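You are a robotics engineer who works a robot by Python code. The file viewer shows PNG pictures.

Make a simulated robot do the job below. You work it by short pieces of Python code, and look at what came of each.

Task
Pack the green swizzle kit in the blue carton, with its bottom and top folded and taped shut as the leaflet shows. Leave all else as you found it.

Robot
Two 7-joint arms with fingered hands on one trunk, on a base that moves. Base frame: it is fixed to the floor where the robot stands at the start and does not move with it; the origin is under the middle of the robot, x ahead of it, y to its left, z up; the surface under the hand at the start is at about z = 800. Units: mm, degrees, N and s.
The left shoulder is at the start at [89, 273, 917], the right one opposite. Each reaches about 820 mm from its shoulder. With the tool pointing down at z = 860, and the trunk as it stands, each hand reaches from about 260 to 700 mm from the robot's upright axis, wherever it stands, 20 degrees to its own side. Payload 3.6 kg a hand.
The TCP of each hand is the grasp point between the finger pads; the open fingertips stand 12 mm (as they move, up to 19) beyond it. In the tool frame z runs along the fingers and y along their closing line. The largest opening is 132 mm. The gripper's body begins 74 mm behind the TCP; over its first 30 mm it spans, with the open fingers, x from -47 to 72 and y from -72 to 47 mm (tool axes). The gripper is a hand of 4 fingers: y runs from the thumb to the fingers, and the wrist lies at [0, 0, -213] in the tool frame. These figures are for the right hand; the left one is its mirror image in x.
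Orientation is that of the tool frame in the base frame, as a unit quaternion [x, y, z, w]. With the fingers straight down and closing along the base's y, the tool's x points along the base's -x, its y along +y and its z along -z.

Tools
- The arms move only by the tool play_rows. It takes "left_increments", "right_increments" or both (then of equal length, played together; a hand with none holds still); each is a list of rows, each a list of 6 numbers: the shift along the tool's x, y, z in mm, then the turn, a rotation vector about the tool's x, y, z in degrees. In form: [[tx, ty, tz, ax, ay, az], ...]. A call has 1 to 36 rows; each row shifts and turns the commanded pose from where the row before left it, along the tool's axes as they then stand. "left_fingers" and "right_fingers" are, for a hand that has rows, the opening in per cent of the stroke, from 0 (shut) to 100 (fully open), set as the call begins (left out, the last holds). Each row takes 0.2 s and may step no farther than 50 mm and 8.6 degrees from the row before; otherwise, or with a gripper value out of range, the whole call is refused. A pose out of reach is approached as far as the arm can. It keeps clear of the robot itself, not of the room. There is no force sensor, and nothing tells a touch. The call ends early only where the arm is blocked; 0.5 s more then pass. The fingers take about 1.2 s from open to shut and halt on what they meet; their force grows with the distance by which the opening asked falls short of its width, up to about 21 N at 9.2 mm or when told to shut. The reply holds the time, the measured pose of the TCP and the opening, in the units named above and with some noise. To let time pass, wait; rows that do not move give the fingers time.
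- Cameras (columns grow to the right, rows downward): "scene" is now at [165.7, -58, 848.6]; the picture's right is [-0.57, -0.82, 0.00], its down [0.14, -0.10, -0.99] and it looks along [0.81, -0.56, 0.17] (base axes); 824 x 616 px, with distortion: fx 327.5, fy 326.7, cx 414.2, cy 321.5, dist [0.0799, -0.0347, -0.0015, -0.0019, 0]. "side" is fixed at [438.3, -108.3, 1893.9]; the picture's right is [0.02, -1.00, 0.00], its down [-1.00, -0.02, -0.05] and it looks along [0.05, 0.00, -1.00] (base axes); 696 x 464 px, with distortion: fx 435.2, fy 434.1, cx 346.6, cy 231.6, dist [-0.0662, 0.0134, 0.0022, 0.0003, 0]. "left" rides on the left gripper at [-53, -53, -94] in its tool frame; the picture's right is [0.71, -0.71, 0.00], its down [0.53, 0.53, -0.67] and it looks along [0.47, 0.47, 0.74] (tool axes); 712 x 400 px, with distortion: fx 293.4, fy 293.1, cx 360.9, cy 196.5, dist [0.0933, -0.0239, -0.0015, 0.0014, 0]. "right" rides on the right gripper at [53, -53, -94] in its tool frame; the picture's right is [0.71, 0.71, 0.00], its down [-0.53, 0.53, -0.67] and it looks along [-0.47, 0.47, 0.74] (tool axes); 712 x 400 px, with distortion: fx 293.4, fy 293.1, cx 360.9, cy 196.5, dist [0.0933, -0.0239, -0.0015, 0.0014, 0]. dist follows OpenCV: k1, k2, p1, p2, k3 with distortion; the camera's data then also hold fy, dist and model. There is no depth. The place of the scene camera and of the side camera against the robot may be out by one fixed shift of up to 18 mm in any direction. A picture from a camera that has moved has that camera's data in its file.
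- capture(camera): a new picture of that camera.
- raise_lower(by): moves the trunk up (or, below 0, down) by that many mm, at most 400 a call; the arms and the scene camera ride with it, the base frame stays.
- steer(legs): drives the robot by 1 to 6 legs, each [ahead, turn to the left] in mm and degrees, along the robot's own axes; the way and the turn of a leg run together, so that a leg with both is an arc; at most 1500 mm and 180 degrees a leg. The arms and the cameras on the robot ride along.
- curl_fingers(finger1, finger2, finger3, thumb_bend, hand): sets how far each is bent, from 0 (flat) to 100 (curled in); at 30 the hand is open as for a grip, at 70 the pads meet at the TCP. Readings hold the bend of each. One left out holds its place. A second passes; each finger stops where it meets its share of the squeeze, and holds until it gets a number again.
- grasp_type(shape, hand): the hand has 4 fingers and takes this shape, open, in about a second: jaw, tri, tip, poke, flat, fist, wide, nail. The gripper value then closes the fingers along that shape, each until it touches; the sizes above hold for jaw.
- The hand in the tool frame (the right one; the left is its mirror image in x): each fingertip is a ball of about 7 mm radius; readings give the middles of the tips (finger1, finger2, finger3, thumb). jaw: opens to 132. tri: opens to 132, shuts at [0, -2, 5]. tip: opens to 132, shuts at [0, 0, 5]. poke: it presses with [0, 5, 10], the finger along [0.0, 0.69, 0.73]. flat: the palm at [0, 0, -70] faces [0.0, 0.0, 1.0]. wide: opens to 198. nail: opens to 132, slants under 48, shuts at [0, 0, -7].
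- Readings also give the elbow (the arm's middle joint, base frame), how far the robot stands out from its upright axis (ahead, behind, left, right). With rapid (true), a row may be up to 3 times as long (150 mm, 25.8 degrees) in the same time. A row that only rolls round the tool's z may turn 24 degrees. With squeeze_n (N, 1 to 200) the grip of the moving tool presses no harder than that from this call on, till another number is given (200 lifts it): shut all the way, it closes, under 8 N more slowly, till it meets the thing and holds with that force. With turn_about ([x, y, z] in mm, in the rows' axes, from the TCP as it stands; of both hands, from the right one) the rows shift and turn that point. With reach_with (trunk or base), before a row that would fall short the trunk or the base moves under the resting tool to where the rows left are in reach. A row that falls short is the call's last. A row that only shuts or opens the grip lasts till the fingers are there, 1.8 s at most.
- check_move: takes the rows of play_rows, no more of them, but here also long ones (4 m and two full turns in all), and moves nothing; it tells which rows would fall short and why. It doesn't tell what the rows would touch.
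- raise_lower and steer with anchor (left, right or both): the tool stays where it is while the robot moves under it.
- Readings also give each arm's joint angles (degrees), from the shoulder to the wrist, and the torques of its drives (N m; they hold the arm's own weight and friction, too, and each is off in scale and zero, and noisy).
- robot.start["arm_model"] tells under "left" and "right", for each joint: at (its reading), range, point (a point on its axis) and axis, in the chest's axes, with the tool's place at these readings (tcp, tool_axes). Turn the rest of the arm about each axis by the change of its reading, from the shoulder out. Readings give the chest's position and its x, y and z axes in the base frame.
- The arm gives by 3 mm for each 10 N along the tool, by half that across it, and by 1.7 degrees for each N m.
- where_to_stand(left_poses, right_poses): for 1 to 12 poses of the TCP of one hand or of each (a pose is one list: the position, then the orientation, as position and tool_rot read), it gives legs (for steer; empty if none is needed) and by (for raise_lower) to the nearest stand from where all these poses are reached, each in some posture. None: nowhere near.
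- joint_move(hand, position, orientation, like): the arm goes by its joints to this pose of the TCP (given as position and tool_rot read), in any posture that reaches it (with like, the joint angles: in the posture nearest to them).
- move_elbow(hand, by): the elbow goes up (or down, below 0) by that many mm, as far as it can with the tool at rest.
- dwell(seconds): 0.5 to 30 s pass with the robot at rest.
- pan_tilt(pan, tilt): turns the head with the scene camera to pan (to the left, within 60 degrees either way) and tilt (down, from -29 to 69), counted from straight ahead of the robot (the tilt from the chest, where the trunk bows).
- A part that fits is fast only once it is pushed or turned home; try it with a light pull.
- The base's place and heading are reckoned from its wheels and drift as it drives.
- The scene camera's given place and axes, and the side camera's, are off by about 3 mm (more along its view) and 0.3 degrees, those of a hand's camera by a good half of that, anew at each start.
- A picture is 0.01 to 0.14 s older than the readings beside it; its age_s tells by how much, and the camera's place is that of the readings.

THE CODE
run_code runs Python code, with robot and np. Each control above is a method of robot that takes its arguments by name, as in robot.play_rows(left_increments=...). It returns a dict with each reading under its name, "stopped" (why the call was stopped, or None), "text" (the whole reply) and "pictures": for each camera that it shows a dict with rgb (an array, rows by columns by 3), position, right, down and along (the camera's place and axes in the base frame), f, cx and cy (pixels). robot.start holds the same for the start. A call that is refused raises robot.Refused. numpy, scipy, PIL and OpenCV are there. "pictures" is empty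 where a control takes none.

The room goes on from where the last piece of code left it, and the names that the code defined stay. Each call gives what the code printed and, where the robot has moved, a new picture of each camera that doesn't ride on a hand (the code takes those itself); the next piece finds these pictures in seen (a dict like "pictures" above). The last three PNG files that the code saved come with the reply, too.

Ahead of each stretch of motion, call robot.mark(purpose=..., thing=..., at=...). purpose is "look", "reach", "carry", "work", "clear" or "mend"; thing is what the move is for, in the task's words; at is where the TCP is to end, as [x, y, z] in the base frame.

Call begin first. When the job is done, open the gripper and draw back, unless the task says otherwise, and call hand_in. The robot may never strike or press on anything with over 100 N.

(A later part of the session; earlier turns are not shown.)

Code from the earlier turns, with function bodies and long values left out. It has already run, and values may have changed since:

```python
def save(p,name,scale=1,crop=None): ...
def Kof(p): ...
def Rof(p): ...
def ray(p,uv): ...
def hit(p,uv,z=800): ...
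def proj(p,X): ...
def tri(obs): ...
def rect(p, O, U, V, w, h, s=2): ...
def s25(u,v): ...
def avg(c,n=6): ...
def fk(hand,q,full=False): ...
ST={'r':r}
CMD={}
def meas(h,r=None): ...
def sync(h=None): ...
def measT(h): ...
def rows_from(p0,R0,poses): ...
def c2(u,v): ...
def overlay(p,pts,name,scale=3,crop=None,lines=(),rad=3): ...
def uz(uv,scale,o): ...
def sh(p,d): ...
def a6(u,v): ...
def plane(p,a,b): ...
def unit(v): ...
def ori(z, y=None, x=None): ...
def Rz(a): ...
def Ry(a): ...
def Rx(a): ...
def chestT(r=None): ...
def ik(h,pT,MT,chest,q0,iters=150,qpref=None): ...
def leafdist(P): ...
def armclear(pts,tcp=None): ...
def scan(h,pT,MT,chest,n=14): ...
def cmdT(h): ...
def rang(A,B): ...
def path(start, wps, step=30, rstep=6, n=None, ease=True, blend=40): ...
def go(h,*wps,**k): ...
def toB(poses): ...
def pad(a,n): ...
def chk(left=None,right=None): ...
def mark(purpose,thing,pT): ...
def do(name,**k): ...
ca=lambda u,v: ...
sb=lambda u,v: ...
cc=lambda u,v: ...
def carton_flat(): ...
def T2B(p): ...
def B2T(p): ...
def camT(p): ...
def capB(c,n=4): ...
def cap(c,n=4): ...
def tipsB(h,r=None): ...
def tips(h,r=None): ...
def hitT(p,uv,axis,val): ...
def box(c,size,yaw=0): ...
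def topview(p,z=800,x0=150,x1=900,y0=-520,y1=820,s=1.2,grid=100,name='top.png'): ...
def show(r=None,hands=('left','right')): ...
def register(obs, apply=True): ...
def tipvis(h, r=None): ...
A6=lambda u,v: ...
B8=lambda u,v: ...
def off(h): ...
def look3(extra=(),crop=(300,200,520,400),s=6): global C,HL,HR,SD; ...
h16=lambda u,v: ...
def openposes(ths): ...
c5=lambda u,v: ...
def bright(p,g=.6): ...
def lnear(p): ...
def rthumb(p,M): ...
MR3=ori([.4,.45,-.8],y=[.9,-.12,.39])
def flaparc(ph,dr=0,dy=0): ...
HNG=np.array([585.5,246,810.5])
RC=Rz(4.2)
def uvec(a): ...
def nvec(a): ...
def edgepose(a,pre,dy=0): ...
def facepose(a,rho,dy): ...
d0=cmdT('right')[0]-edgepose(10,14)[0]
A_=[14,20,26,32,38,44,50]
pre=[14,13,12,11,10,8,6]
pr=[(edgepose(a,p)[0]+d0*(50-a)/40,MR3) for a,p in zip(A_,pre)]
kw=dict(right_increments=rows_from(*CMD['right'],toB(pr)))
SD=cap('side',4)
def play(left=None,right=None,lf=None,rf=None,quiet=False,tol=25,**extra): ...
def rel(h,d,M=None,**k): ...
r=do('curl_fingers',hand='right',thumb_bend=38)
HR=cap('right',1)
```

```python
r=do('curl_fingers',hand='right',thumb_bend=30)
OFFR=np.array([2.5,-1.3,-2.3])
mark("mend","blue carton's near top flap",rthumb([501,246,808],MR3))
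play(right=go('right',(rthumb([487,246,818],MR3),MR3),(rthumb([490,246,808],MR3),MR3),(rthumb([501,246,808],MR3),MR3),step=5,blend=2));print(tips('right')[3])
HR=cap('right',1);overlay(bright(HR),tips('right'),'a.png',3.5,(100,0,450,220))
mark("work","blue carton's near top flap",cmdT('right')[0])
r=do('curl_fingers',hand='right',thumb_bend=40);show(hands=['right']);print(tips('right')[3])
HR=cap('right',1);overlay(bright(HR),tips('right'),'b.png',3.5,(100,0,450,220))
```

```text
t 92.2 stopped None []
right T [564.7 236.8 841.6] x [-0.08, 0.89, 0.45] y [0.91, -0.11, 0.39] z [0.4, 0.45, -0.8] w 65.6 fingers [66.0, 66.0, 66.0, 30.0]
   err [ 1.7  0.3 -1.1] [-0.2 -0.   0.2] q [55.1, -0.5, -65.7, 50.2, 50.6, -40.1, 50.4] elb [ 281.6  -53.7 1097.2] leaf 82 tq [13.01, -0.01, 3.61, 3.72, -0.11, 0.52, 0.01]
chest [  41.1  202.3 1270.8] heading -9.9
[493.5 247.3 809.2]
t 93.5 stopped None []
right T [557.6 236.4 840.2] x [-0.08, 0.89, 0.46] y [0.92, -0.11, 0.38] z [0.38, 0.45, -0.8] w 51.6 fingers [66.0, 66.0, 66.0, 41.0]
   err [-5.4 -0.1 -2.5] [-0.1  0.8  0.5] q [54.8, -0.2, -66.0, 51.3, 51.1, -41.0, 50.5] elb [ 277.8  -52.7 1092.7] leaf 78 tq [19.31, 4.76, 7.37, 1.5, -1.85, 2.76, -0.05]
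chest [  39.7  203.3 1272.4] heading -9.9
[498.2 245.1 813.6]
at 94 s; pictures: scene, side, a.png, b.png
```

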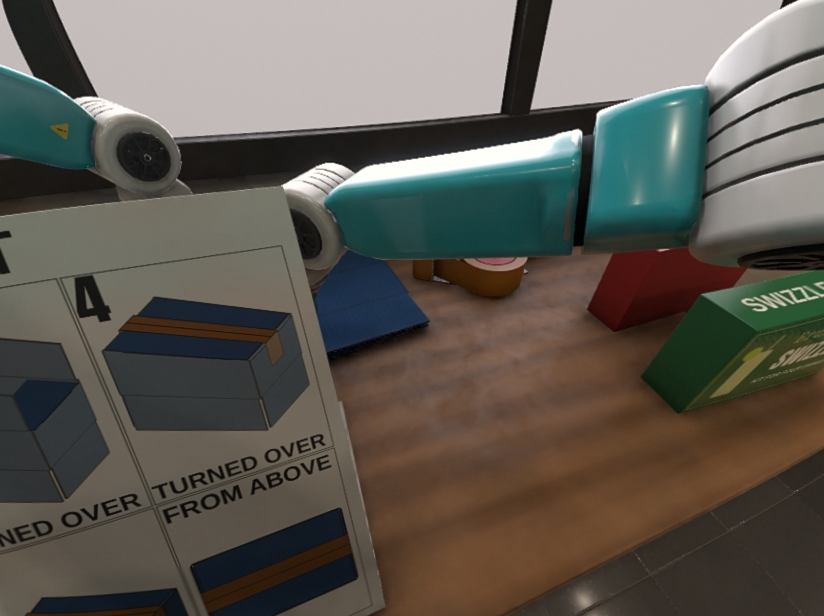

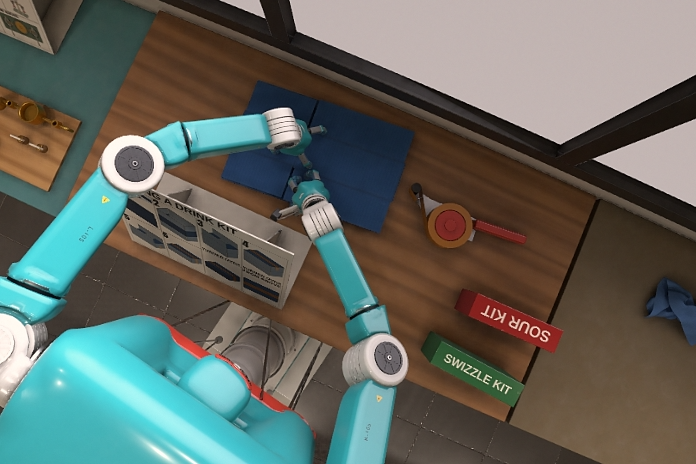

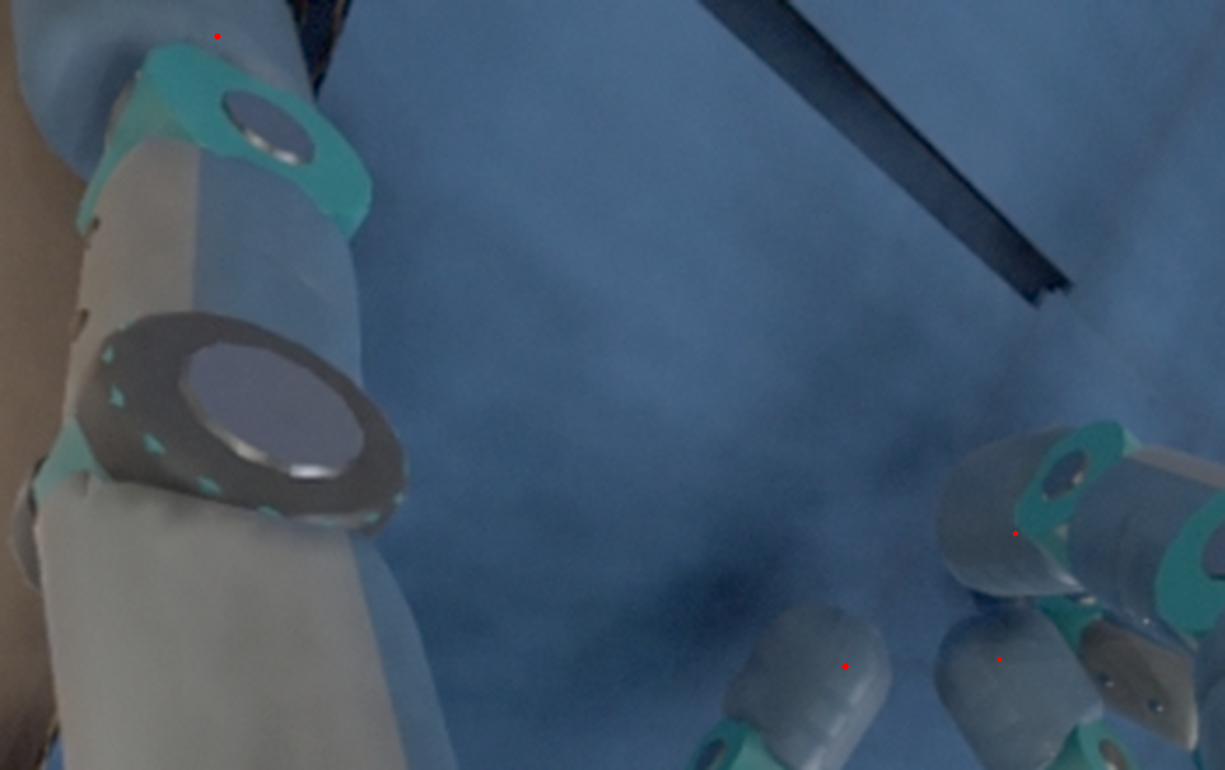

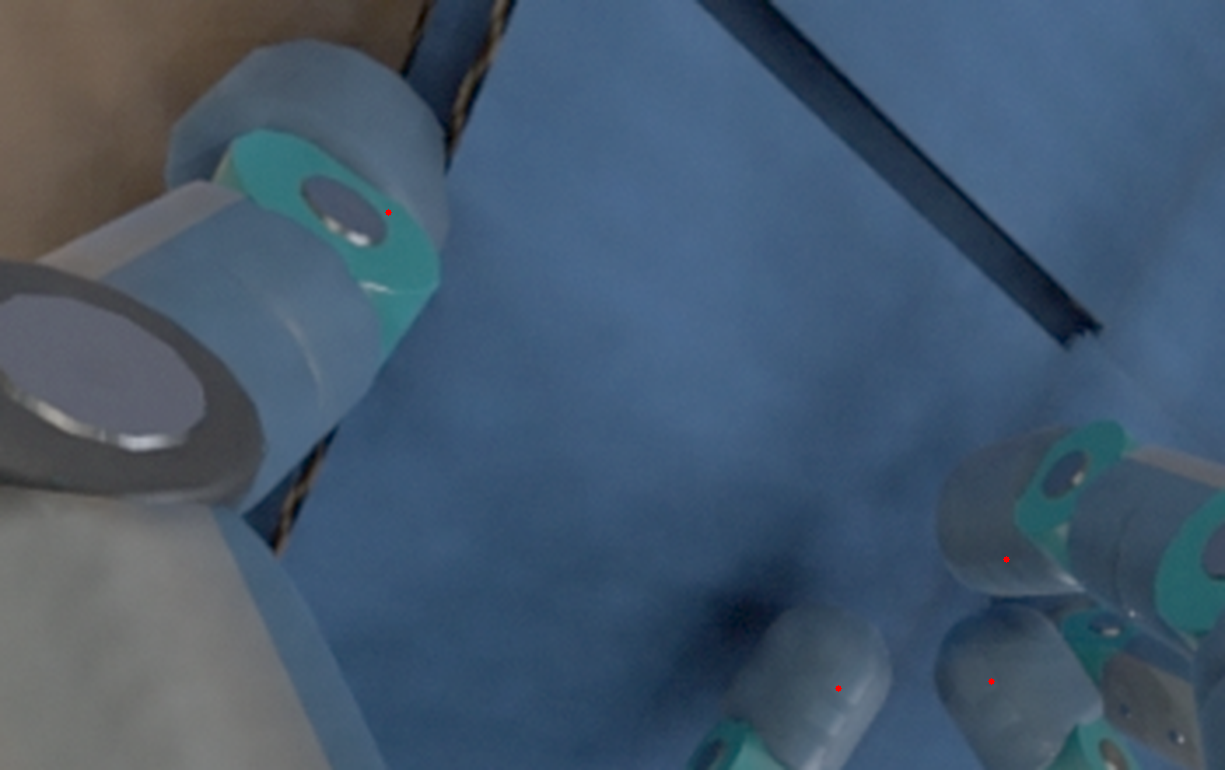

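```python
def flapang(p,uv,hx=583.8,hy=282.,hz=812):
    # angle of the near top flap from a pixel on its free edge
    best=None
    for a in np.arange(-5,100,.25):
        E=np.array([hx,hy,hz])+RC@(85*uvec(a));L=np.array([E+RC@[0,t,0] for t in np.linspace(-120,20,141)])
        d=np.linalg.norm(proj(p,L)-uv,axis=1).min()
        if best is None or d<best[0]: best=(d,a)
    return best
play(right=rel('right',[1,0,9],n=3));print(tips('right')[3],ST['r']['right_fingertips'][3])
HR=cap('right',1);overlay(bright(HR),tips('right'),'a.png',3.5,(100,0,450,220))
C=cap('scene',3);save(bright(C),'b.png',9,(315,290,445,370))
```

```text
t 94.9 stopped None []
right T [559.2 236.4 849.9] x [-0.08, 0.89, 0.46] y [0.92, -0.11, 0.38] z [0.39, 0.45, -0.8] w 43.9 fingers [66.0, 66.0, 66.0, 42.0]
   err [-4.8 -0.  -1.8] [-0.2  0.7  0.6] q [55.2, 0.6, -65.6, 53.1, 50.6, -42.1, 51.4] elb [ 285.2  -58.5 1096.1] leaf 78 tq [19.31, 3.56, 7.47, 0.89, -1.79, 2.47, 0.01]
chest [  39.8  203.4 1272.5] heading -9.9
[509.4 244.8 824.7] [0.1, -56.2, 4.9]
at 95 s; pictures: scene, side, a.png, b.png
```

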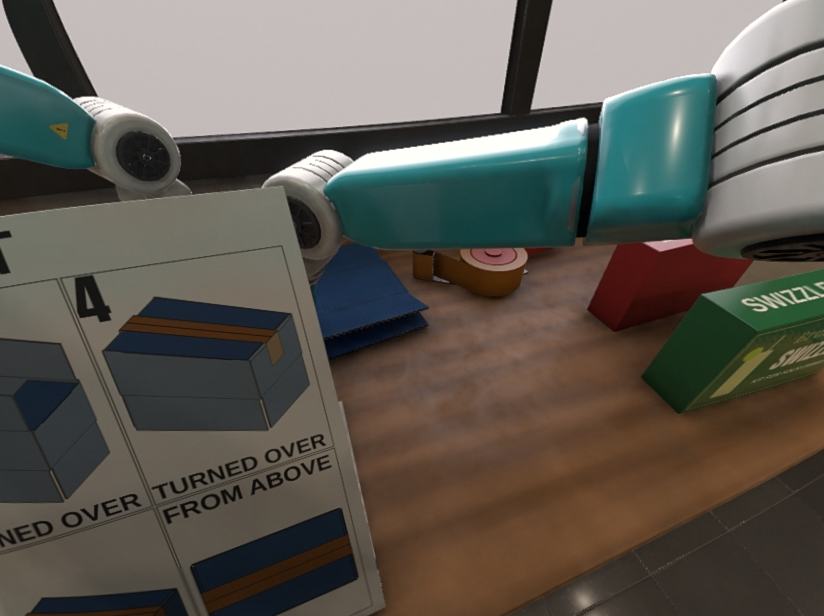

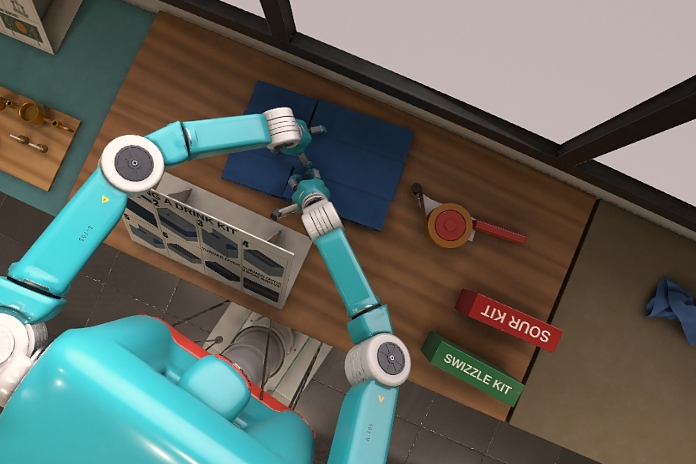

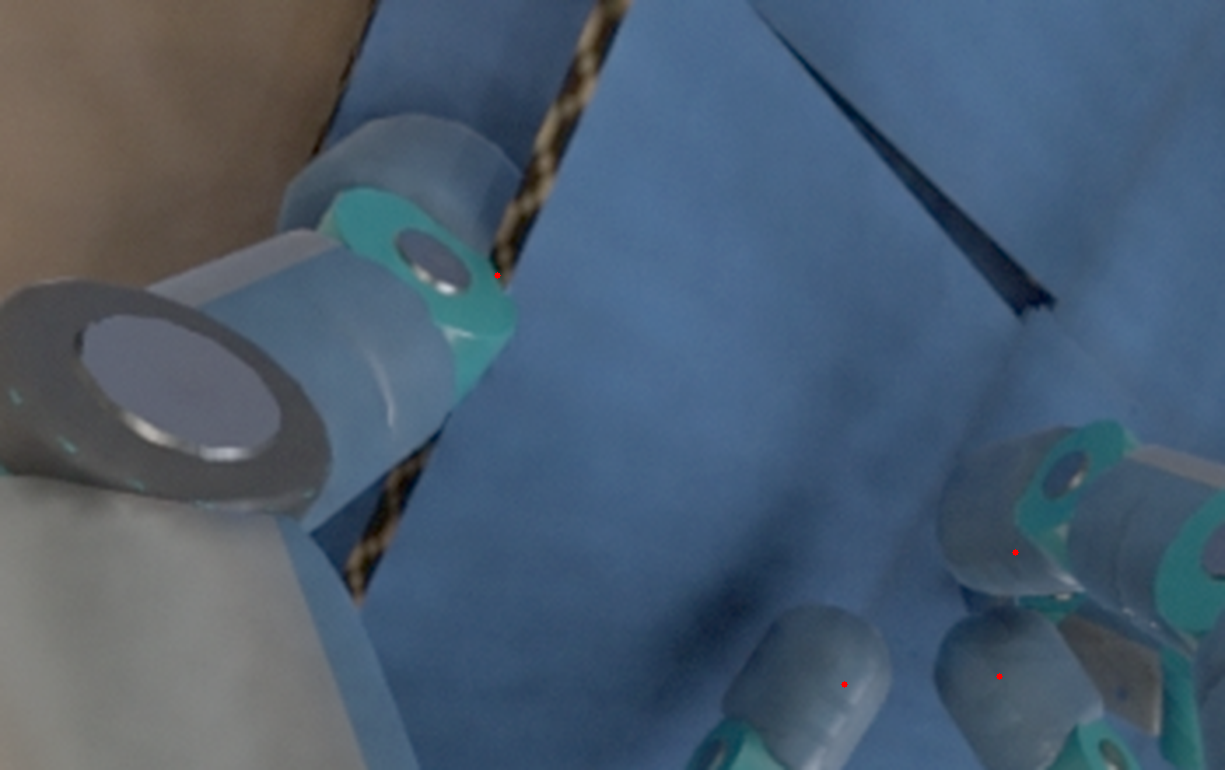

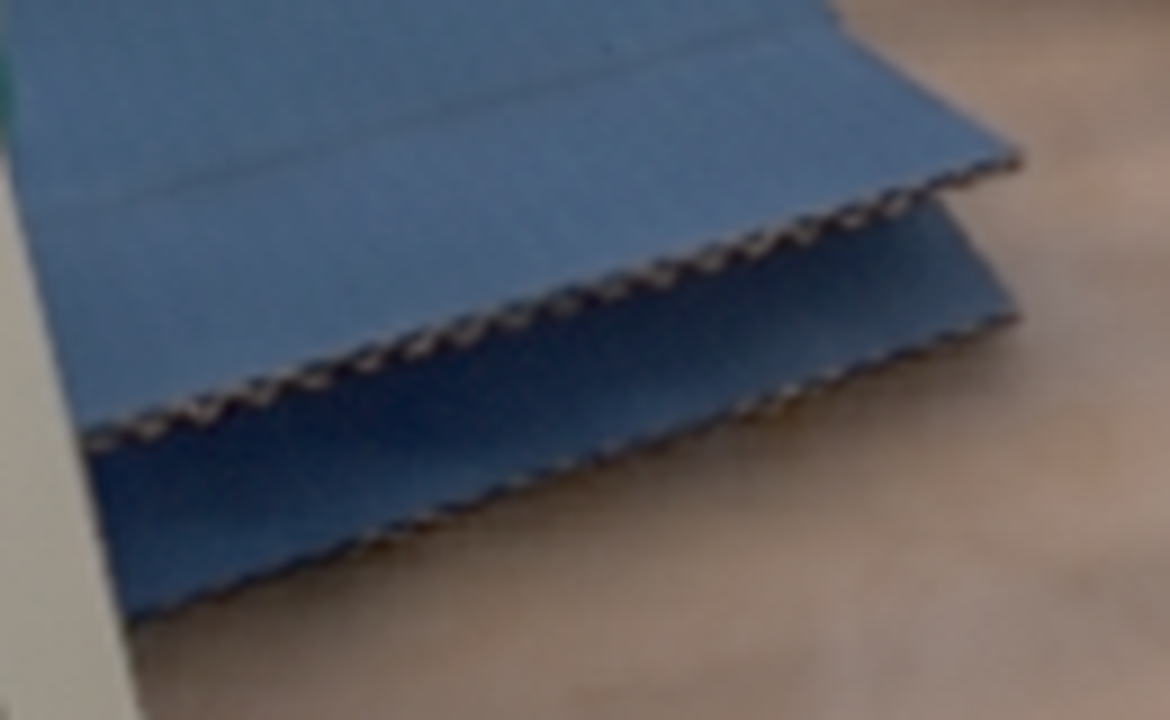

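```python
def zz(u,v): return uz((u,v),3.5,(100,0))
print(flapang(HR,zz(365,600)),flapang(HR,zz(630,5)))
def arcstep(a0,a1,R_=88): return RC@(R_*(uvec(a1)-uvec(a0)))
mark("work","blue carton's near top flap",cmdT('right')[0]+arcstep(19,35))
play(right=rel('right',arcstep(19,27),n=3));print(tips('right')[3],ST['r']['right_fingertips'][3])
HR=cap('right',1);overlay(bright(HR),tips('right'),'a.png',2)
C=cap('scene',3);save(bright(C),'b.png',9,(315,270,445,370))
```

```text
(np.float64(0.6804038843164157), np.float64(17.75)) (np.float64(1.5443938786414717), np.float64(17.5))
t 96.2 stopped None []
right T [564.4 237.2 863.2] x [-0.08, 0.89, 0.46] y [0.92, -0.11, 0.38] z [0.39, 0.45, -0.8] w 43.3 fingers [66.0, 66.0, 66.0, 42.0]
   err [-4.4  0.4  0.2] [-0.1  0.7  0.5] q [56.3, 1.0, -64.8, 53.9, 51.2, -43.5, 51.5] elb [ 285.9  -62.3 1102.3] leaf 78 tq [17.81, 3.24, 6.55, 0.94, -1.66, 2.09, 0.0]
chest [  39.8  203.4 1272.5] heading -9.9
[514.6 245.7 838. ] [0.1, -56.2, 4.9]
at 96 s; pictures: scene, side, a.png, b.png
```

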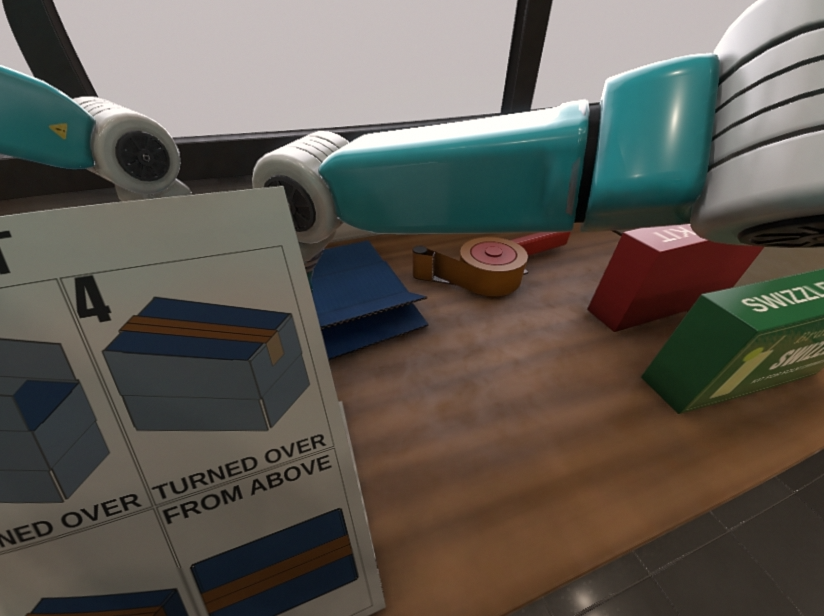

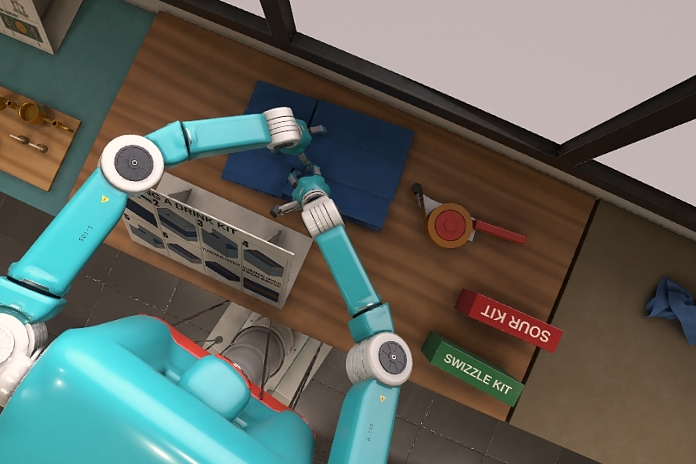

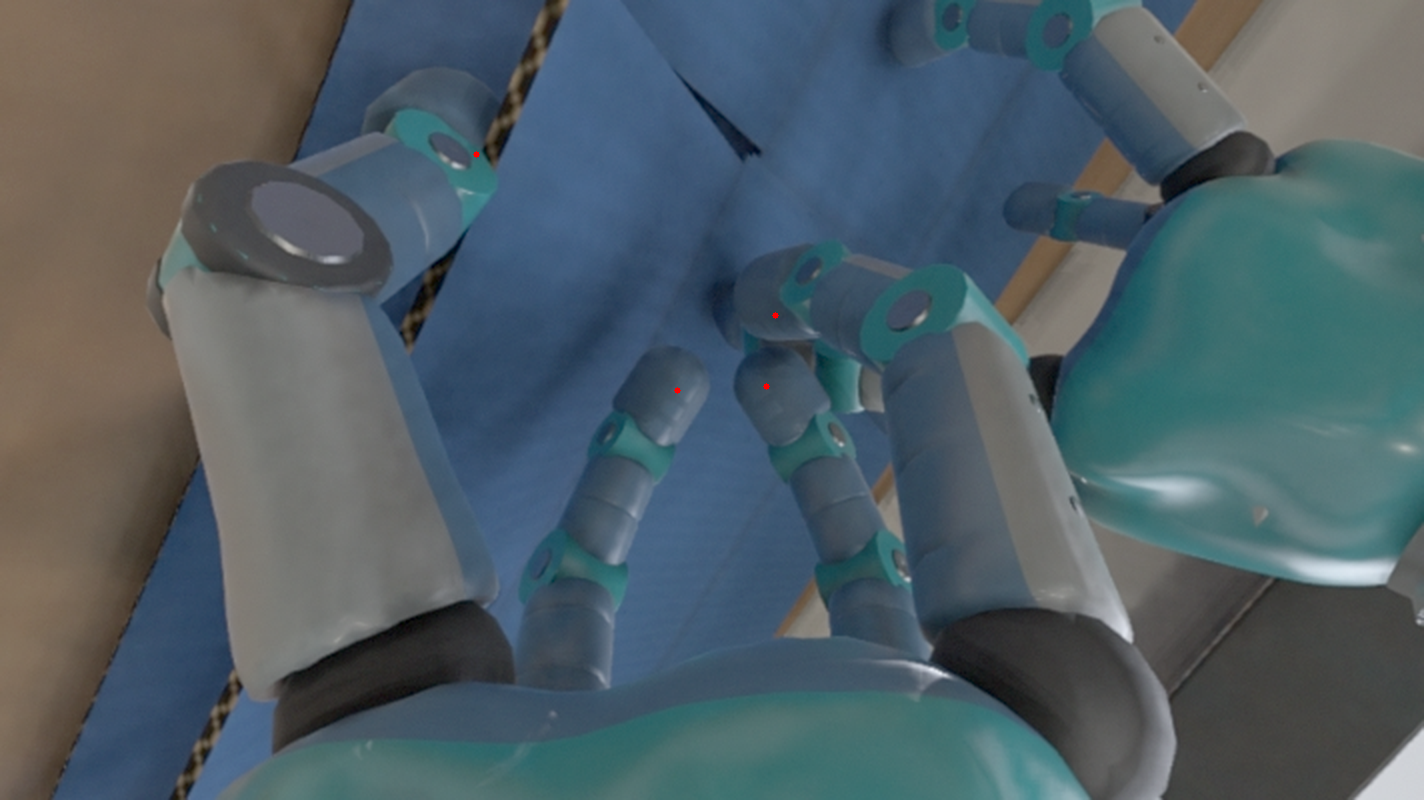

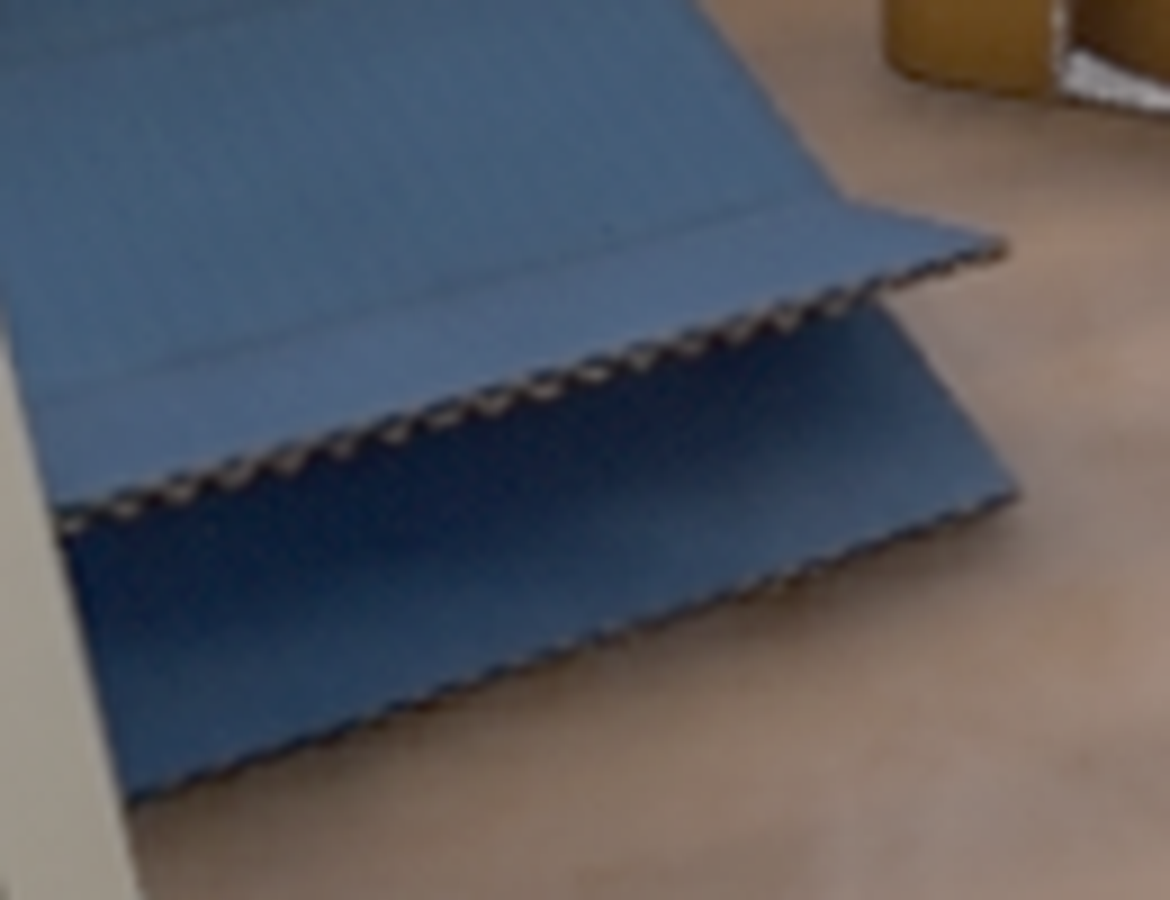

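```python
mark("reach","blue carton's near top flap",cmdT('right')[0]+[-5,0,5])
play(right=rel('right',[-5,0,5],n=2),quiet=True)
r=do('curl_fingers',hand='right',thumb_bend=72);show(hands=['right']);print(tips('right'),ST['r']['right_fingertips'])
HR=cap('right',1);overlay(bright(HR),tips('right'),'a.png',2)
C=cap('scene',3);save(bright(C),'b.png',8,(300,240,445,370))
```

```text
t 98.3 stopped None []
right T [564.1 235.5 866.4] x [-0.08, 0.89, 0.46] y [0.92, -0.11, 0.39] z [0.39, 0.45, -0.8] w 44.7 fingers [66.0, 66.0, 66.0, 45.0]
   err [ 0.4 -1.2 -1.6] [-0.2  0.2  0.3] q [56.1, 2.0, -64.8, 56.3, 49.7, -44.3, 53.3] elb [ 285.6  -64.7 1101.9] leaf 78 tq [16.01, 0.54, 5.72, 2.48, -0.68, 1.48, 0.03]
chest [  40.3  202.9 1270.5] heading -9.9
[[565.6 250.  869. ]
 [578.9 236.2 867.3]
 [567.7 224.7 855.9]
 [513.5 244.5 838.1]] [[13.9, 0.7, 5.0], [-0.2, 13.8, 5.4], [-14.7, 0.4, 4.9], [-0.7, -58.3, 6.7]]
at 98 s; pictures: scene, side, a.png, b.png
```

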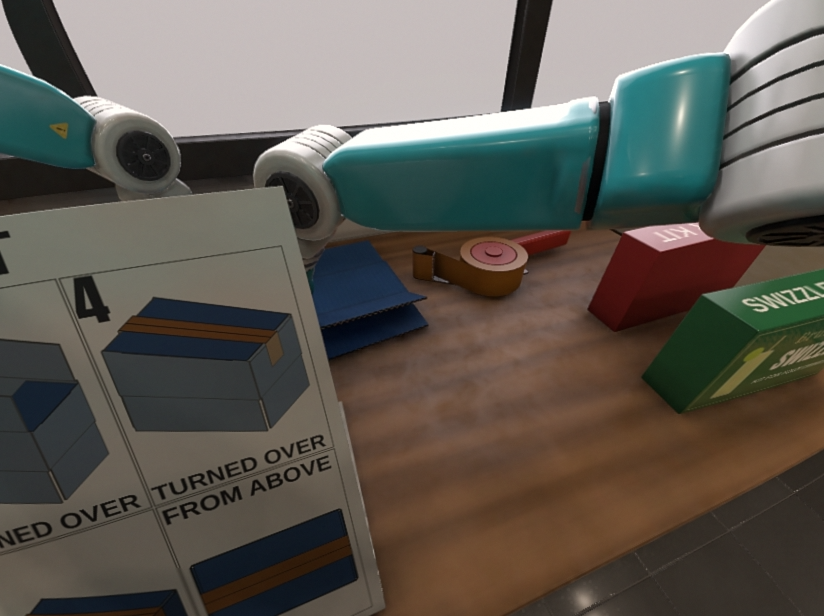

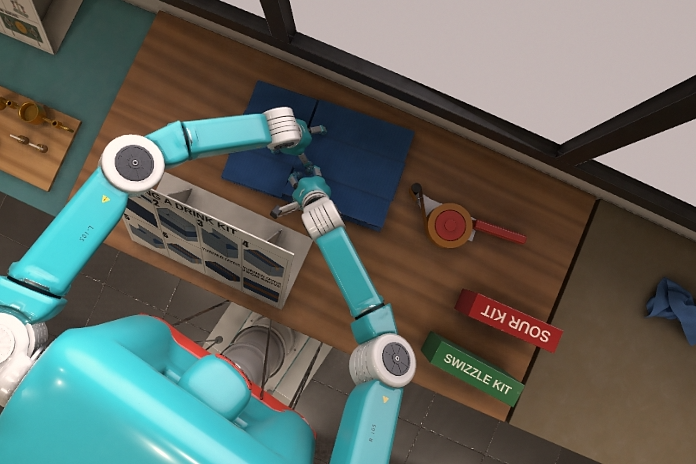

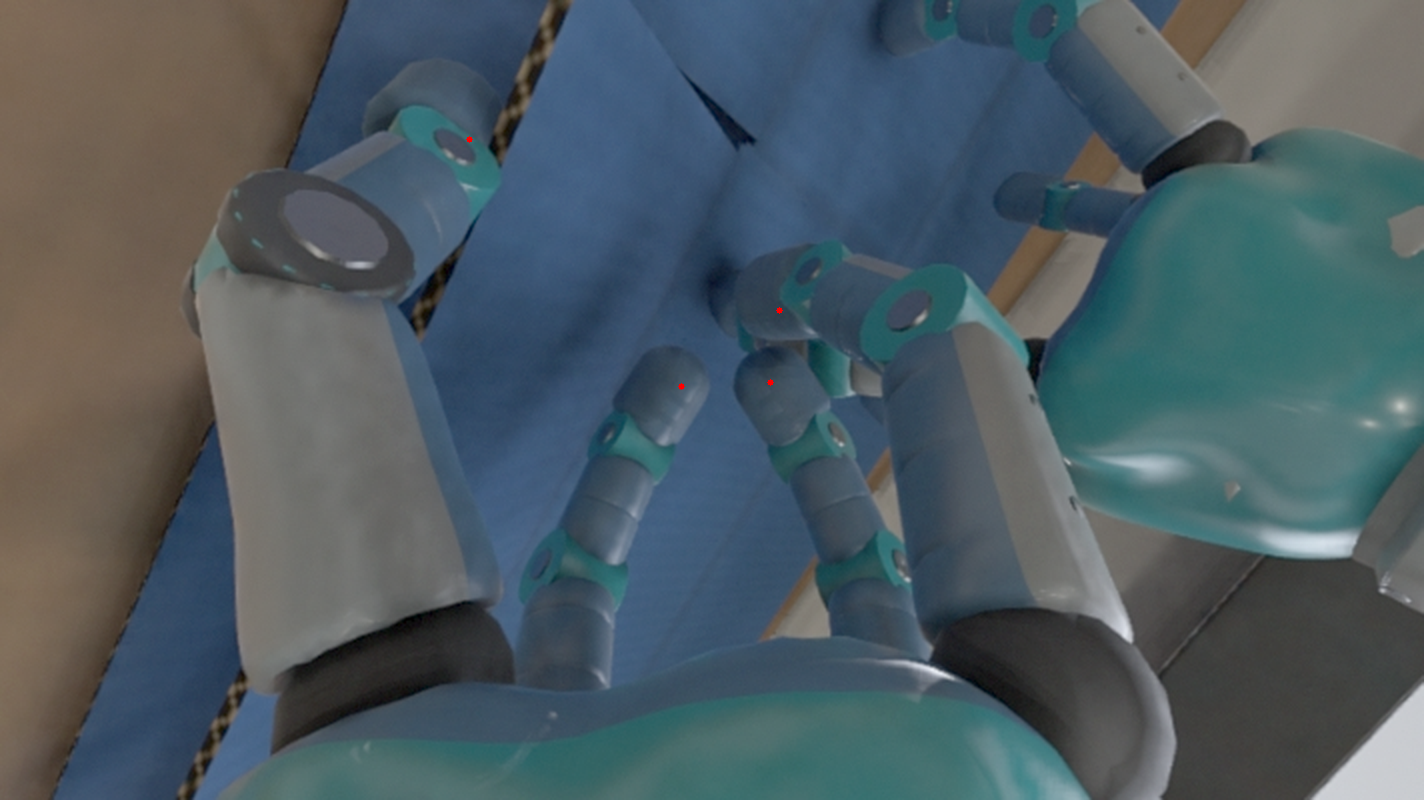

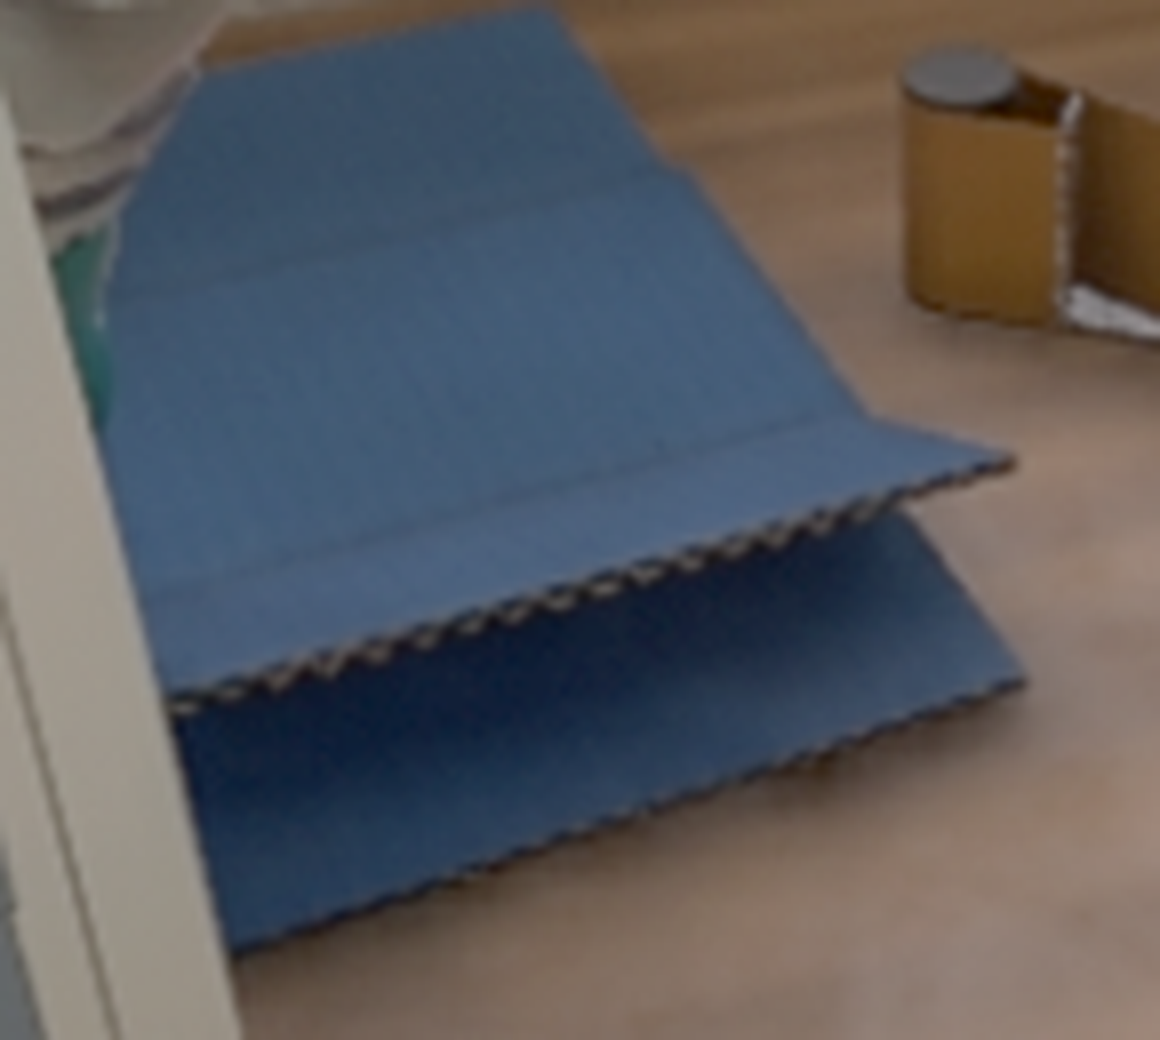

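```python
show()
pR=cap('right'); pL=cap('left'); pS=cap('side'); 
save(pR,'r.png',scale=2); save(pL,'l.png',scale=2); save(pS,'s.png',scale=2)
```

```text
t 98.3 stopped None []
left T [646.7 291.7 832.7] x [0.7, -0.7, 0.13] y [-0.69, -0.71, -0.1] z [0.16, -0.02, -0.99] w 105.6 jaw [38.0, 38.0, 38.0, 38.0]
   err [ 6.5  0.9 18. ] [-0.8  0.9  0.3] q [73.2, 23.7, -102.4, 47.8, -86.3, 50.2, 96.7] elb [ 426.2  453.4 1195.6] leaf 116 tq [-1.61, -2.9, -2.95, 3.71, 0.95, 0.88, -0.05]
right T [564.1 235.5 866.4] x [-0.08, 0.89, 0.46] y [0.92, -0.11, 0.39] z [0.39, 0.45, -0.8] w 44.7 fingers [66.0, 66.0, 66.0, 45.0]
   err [ 0.4 -1.2 -1.6] [-0.2  0.2  0.3] q [56.1, 2.0, -64.8, 56.3, 49.7, -44.3, 53.3] elb [ 285.6  -64.7 1101.9] leaf 78 tq [16.01, 0.54, 5.72, 2.48, -0.68, 1.48, 0.03]
chest [  40.3  202.9 1270.5] heading -9.9
at 98 s; pictures: r.png, l.png, s.png
```

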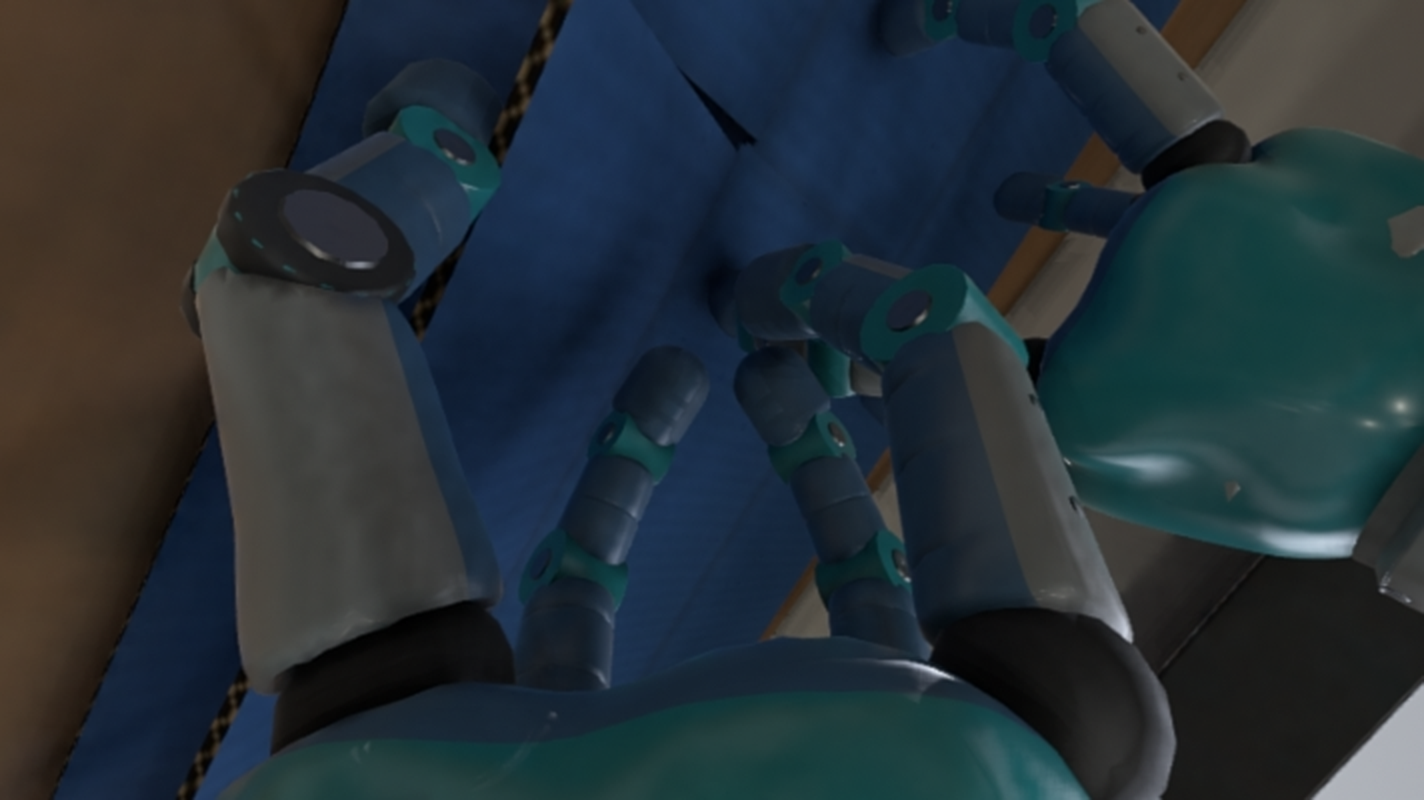

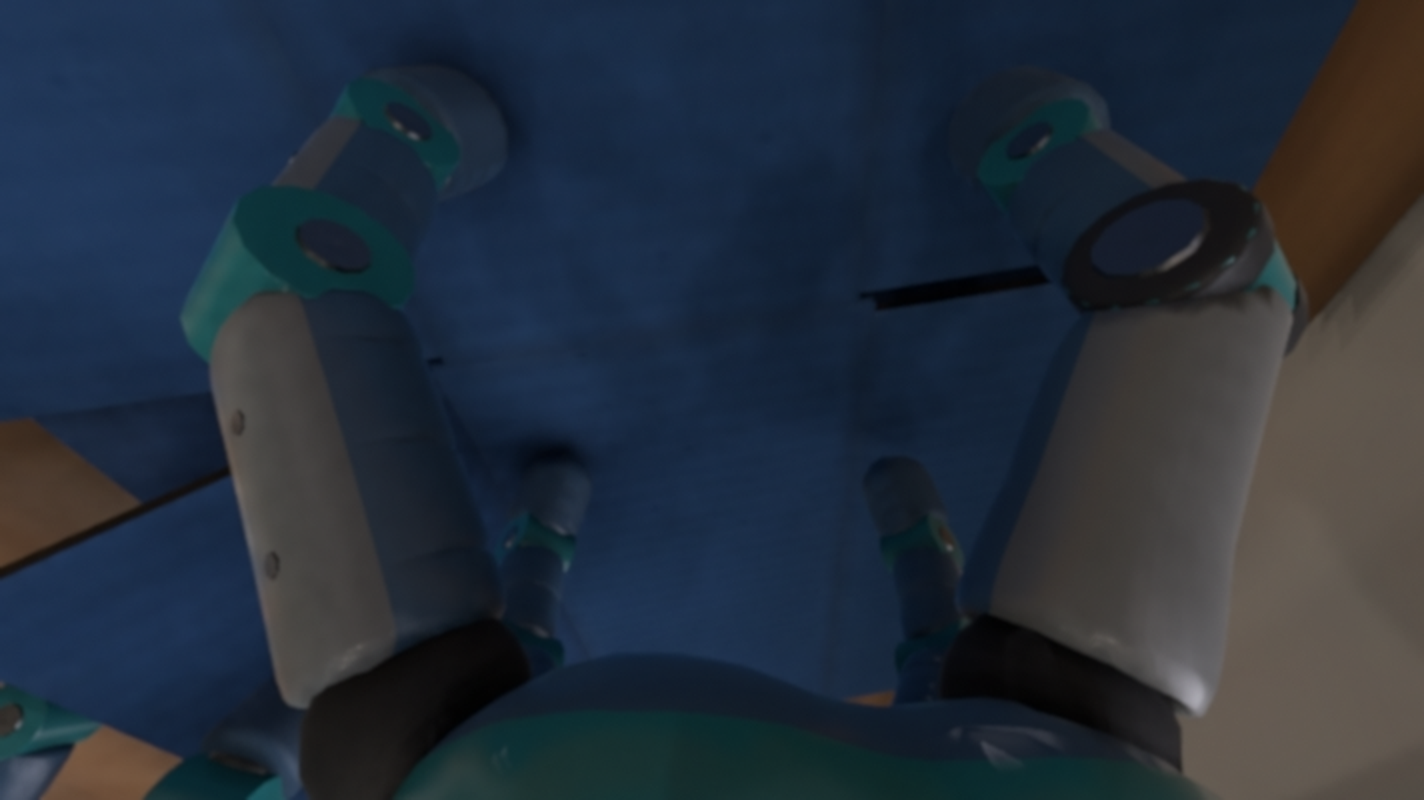

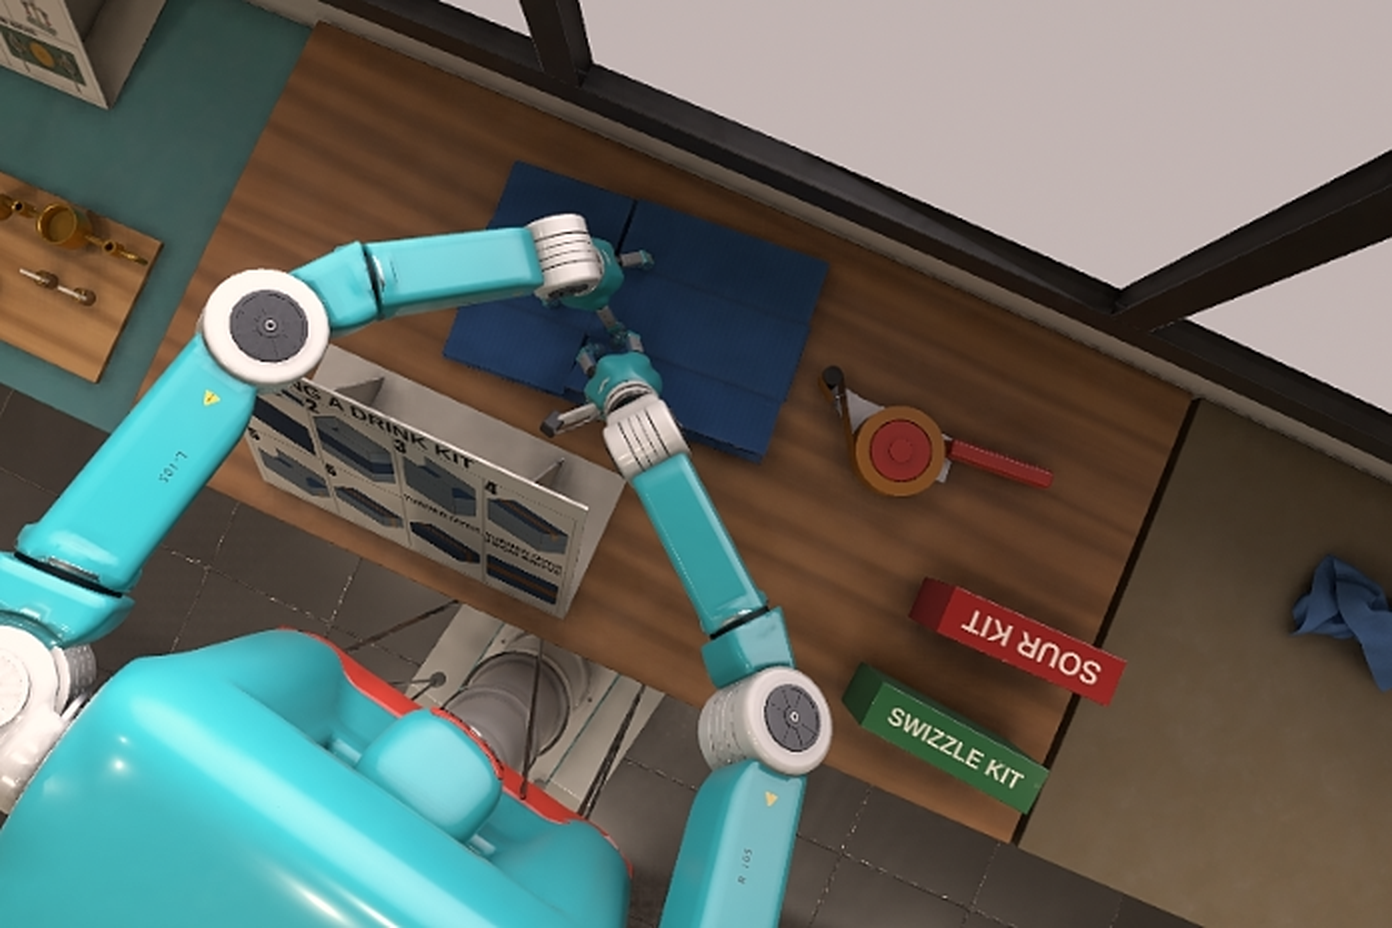

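```python
p,M=cmdT('right')
mark('work','blue carton flap',p+[-3,0,14])
play(right=rel('right',[-3,0,14],n=4)+[(p+[-3,0,14],M)]*2)
look3()
print(tips('right'))
```

```text
t 99.7 stopped None []
right T [563.6 234.8 879.8] x [-0.08, 0.89, 0.45] y [0.91, -0.12, 0.4] z [0.4, 0.44, -0.8] w 42.6 fingers [66.0, 66.0, 66.0, 47.0]
   err [ 2.8 -2.  -2.2] [-0.4 -0.3  0.1] q [56.3, 3.3, -64.5, 59.9, 48.0, -46.3, 55.8] elb [ 285.4  -73.8 1103.6] leaf 74 tq [15.75, 0.39, 5.98, 4.33, -0.26, 1.13, 0.12]
chest [  40.3  203.5 1271. ] heading -9.9
[[565.1 249.2 882.4]
 [578.4 235.4 880.8]
 [567.2 223.8 869.4]
 [515.1 243.6 851.6]]
at 100 s; pictures: scene, side, a.png, b.png, c.png
```

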